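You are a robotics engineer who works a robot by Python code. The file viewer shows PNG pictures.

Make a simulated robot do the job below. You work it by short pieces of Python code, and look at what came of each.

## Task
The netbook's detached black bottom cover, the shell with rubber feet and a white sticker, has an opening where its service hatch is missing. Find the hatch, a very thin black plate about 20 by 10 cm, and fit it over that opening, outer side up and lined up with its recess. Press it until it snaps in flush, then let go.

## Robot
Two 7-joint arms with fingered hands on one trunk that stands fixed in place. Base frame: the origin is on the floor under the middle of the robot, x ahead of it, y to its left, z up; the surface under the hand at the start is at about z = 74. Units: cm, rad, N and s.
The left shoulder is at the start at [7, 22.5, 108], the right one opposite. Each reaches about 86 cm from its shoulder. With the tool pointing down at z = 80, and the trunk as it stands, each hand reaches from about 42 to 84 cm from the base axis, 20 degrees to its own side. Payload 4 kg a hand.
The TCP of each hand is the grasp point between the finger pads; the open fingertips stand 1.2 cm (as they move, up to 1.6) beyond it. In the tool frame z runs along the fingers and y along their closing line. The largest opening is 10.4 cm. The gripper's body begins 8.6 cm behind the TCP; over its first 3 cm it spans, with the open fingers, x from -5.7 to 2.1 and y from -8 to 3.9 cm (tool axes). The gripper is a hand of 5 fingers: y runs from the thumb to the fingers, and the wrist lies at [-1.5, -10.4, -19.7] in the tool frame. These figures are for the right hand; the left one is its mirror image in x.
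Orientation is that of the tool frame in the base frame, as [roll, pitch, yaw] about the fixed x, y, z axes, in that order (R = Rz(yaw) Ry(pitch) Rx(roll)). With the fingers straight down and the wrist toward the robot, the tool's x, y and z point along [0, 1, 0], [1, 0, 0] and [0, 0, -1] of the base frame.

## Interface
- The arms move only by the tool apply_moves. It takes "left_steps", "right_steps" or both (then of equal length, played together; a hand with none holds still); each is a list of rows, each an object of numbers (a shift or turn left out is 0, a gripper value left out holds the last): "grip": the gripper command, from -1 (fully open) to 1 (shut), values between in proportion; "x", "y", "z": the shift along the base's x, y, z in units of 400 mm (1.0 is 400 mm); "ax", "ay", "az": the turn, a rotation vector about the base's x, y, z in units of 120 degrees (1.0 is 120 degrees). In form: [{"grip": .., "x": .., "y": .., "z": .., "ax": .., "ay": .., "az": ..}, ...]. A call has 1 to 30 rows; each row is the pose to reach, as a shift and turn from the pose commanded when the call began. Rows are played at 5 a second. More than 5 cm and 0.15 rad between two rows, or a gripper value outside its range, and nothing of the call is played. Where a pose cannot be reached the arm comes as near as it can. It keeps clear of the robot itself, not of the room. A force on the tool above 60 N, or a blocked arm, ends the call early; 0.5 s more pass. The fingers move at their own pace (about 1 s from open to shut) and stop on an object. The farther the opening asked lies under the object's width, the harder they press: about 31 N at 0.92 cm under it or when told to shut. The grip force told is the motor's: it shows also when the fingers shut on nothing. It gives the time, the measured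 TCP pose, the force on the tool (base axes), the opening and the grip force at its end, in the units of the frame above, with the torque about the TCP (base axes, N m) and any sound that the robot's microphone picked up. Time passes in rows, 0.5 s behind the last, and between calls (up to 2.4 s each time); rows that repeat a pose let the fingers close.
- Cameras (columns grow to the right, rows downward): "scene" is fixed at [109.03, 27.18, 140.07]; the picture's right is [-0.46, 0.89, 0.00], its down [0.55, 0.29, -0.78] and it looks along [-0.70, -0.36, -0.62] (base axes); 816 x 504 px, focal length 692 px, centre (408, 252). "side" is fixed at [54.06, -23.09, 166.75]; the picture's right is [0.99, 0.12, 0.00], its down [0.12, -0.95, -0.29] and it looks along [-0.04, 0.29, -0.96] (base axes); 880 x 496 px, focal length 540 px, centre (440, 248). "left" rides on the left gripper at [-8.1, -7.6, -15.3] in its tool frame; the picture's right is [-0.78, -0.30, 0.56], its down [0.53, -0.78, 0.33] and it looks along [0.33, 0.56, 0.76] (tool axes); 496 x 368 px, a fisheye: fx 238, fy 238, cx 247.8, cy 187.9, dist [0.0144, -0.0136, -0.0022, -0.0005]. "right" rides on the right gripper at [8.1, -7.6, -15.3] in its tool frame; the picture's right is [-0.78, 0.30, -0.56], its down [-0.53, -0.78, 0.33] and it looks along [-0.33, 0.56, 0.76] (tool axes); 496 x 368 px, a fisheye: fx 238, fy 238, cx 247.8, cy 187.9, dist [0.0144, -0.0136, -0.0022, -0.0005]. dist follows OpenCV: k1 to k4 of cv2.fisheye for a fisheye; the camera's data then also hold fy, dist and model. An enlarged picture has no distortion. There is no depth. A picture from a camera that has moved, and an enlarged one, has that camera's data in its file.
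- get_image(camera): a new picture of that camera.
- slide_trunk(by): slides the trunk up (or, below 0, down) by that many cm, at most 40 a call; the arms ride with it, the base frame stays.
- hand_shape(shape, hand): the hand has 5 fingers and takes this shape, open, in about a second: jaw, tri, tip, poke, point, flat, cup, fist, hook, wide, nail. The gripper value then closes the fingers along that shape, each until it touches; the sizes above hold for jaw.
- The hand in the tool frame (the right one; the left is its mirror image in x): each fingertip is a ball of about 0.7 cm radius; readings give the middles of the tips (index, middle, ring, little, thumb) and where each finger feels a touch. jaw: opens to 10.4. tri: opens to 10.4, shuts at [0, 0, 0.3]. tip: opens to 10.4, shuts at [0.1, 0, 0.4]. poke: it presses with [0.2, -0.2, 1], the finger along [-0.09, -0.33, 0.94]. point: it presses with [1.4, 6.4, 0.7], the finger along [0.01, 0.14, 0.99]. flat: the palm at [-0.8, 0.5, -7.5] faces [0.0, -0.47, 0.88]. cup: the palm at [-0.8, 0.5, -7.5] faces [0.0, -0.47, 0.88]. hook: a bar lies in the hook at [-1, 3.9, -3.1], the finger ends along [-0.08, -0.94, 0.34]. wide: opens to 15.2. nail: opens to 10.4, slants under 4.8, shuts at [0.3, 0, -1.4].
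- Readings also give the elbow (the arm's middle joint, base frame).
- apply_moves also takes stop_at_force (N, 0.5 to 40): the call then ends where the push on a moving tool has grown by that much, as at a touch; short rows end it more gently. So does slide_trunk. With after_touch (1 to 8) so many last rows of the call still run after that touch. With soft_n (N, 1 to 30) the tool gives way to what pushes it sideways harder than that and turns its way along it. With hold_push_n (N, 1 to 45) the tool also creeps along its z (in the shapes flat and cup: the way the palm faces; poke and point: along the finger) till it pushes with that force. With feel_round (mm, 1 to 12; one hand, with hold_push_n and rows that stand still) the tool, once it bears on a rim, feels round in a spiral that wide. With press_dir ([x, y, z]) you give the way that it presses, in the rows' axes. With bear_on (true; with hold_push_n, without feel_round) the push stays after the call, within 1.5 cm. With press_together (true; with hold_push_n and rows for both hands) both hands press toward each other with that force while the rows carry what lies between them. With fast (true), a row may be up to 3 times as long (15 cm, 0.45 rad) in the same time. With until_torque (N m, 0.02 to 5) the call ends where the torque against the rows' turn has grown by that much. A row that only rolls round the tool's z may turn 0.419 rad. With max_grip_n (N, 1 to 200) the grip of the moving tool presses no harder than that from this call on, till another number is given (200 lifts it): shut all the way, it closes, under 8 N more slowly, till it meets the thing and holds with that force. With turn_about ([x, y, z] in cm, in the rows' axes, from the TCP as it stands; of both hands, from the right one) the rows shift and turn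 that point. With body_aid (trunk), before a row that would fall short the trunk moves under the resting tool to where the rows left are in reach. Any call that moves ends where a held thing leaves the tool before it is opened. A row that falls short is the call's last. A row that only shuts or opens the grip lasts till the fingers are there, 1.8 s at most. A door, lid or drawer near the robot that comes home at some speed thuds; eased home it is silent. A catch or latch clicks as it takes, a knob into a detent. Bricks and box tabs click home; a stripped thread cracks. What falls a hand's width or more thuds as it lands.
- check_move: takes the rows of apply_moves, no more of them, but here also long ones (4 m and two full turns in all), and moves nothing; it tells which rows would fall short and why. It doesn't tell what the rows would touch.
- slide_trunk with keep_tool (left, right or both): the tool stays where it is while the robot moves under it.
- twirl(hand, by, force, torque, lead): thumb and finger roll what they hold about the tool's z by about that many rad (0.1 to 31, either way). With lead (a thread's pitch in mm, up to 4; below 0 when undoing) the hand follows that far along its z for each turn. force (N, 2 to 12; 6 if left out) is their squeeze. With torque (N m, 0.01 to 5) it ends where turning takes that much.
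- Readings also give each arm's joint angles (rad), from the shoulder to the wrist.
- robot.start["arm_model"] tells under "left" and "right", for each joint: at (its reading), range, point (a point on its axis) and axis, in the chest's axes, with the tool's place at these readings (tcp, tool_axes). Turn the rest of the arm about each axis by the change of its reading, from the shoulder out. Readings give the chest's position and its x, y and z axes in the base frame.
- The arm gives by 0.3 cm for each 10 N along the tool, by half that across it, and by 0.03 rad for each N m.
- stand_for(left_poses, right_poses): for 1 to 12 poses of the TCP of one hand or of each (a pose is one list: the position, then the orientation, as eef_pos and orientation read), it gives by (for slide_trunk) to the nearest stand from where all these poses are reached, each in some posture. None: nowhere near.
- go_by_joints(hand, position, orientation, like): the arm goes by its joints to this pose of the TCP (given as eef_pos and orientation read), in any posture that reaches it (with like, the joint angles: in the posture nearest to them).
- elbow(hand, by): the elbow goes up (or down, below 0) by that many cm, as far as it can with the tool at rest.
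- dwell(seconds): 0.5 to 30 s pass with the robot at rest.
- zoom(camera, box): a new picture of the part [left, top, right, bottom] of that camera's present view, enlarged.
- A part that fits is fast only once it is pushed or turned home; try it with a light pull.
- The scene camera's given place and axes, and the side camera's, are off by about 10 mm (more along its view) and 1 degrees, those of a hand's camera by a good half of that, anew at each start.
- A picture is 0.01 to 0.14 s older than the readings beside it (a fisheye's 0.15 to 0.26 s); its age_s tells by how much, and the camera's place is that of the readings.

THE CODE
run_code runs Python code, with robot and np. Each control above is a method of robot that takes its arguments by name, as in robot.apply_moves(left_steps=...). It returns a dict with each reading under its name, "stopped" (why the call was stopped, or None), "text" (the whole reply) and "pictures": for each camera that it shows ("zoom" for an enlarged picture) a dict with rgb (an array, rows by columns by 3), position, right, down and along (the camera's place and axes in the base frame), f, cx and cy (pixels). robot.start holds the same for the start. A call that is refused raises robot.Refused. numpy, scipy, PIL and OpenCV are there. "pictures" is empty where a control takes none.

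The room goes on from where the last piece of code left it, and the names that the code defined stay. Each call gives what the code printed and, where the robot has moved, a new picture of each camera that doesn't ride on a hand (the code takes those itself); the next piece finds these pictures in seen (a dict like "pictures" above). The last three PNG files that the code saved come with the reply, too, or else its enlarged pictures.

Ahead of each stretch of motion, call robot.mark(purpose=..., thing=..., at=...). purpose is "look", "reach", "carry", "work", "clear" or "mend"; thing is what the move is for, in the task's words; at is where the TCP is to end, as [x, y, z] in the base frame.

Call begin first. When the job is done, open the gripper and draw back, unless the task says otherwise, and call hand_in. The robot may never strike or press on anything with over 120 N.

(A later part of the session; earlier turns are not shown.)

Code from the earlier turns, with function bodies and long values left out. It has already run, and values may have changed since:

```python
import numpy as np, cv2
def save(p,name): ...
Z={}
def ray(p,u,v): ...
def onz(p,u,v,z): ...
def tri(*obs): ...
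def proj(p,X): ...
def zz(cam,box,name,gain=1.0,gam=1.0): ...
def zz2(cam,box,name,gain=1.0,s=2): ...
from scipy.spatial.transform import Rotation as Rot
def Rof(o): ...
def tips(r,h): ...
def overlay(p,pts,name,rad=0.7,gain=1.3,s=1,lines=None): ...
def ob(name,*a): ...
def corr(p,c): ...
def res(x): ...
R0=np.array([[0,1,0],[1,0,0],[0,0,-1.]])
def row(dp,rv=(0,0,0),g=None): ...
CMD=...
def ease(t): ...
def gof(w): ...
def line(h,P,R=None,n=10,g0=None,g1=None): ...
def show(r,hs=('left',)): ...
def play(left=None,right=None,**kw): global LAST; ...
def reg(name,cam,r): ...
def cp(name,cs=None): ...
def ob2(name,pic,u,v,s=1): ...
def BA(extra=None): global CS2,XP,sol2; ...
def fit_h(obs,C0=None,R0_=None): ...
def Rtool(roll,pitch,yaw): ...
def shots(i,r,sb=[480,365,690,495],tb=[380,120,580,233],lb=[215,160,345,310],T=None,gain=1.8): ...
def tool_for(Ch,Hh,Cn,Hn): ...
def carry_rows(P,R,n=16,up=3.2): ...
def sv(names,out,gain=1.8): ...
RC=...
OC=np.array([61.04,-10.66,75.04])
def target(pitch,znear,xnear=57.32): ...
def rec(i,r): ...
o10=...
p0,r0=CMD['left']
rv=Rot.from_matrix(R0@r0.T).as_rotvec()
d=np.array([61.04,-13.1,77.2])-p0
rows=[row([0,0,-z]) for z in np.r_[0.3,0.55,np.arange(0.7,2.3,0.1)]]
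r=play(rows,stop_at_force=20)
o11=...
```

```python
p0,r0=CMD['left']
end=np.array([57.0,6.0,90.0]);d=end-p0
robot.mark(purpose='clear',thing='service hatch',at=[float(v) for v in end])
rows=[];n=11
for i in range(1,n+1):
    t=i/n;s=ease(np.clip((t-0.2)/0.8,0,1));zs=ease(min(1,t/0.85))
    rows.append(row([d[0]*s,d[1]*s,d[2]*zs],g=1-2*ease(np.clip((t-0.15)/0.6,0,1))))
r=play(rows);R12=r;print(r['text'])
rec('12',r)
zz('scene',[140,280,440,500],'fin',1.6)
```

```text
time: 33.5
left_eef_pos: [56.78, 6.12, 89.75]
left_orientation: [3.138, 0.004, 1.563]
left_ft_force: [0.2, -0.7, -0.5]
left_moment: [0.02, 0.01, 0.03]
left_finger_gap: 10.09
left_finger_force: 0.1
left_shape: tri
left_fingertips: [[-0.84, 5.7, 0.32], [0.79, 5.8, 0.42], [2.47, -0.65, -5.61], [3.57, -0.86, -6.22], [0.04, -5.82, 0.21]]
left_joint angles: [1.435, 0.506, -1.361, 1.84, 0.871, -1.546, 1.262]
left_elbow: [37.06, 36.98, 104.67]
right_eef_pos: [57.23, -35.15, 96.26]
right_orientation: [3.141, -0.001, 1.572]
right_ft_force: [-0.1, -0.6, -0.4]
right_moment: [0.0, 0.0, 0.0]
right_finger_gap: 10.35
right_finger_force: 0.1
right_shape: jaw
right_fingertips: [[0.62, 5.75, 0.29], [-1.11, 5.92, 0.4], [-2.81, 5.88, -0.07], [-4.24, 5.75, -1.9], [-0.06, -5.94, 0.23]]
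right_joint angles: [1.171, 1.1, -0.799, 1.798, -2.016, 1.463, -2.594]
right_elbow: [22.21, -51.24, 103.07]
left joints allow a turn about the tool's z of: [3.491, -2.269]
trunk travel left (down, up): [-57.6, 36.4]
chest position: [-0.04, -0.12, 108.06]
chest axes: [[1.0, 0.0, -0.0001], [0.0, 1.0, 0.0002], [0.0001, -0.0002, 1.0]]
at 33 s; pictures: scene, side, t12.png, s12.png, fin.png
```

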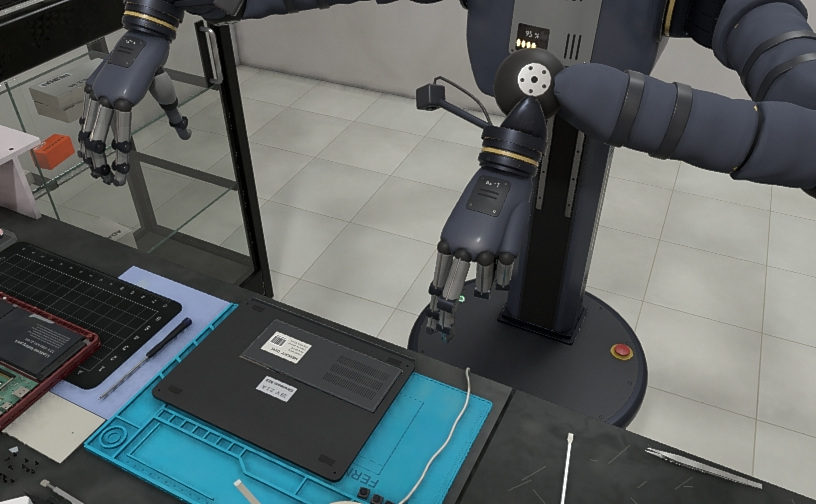

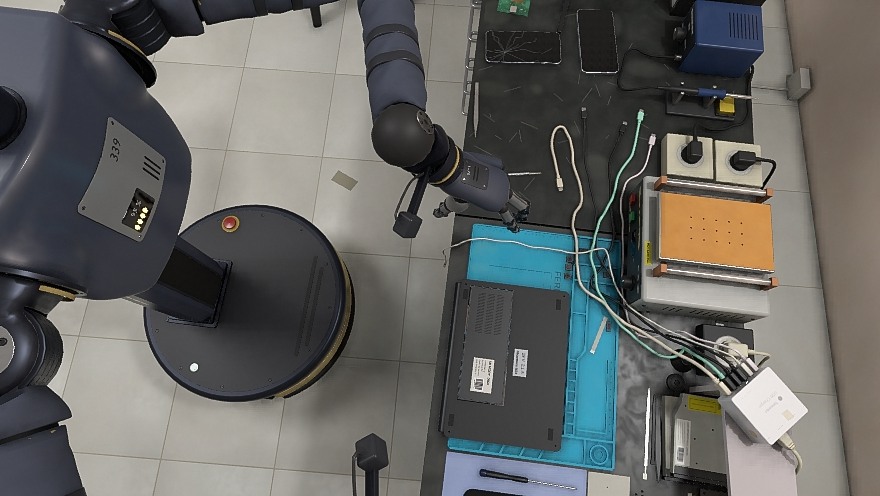

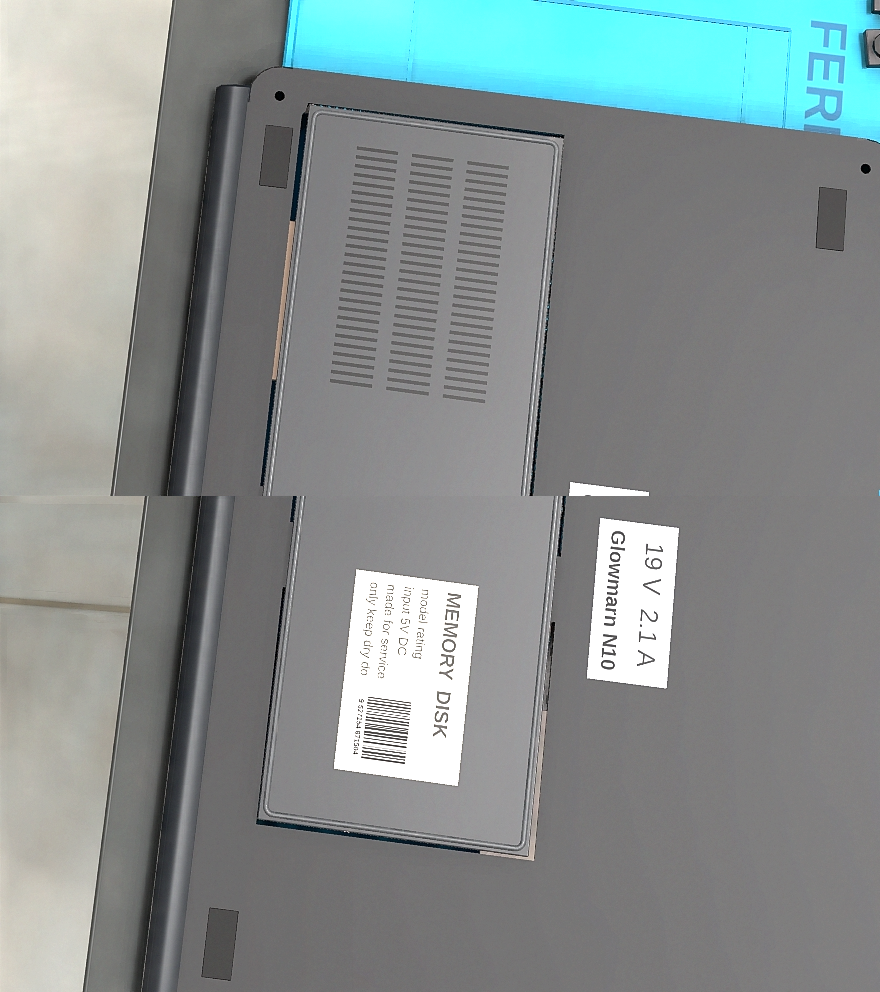

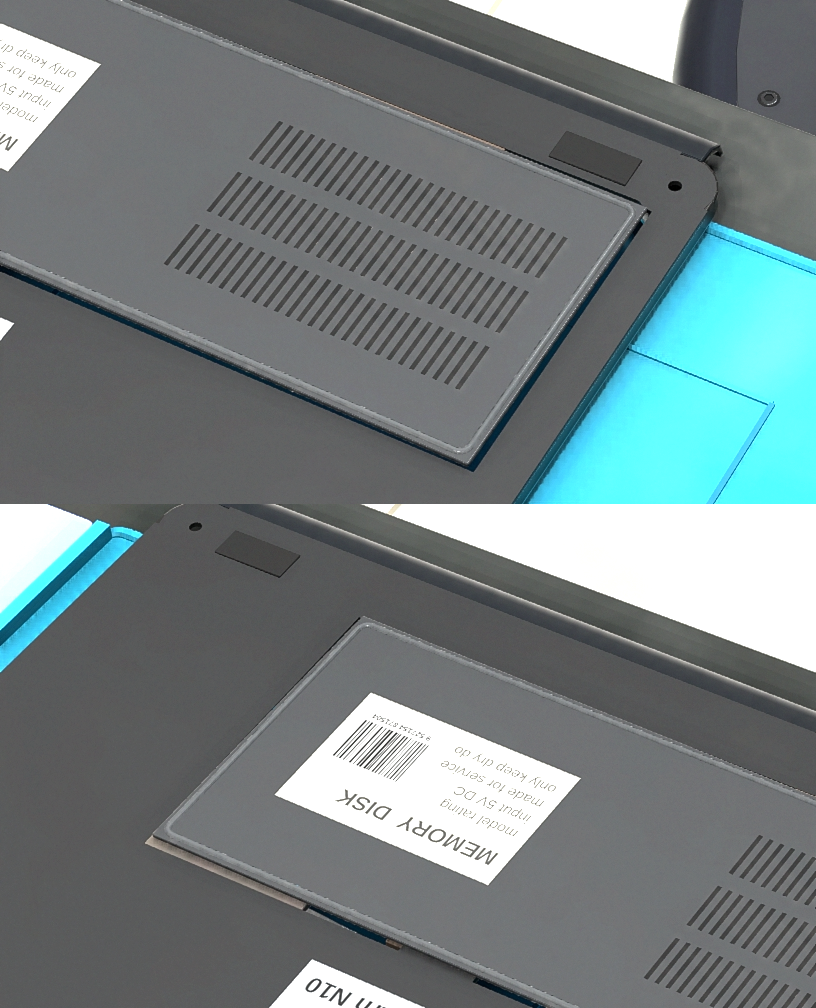

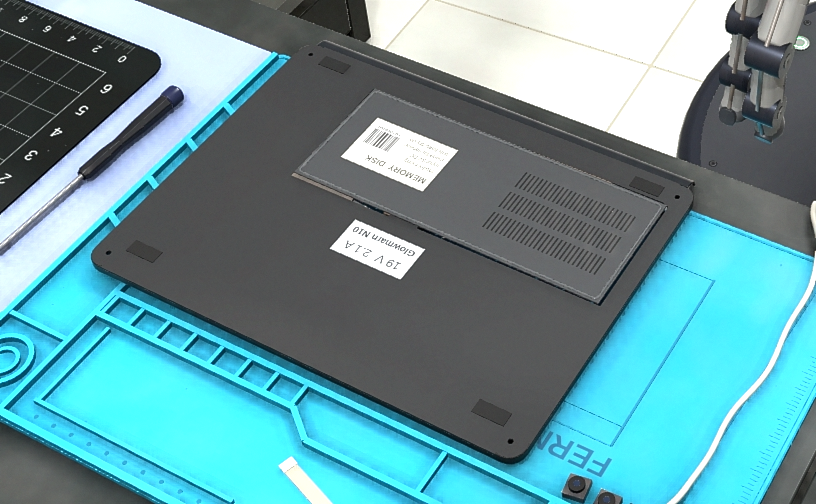

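Request:
hand_in()

```text
Handed in.
```

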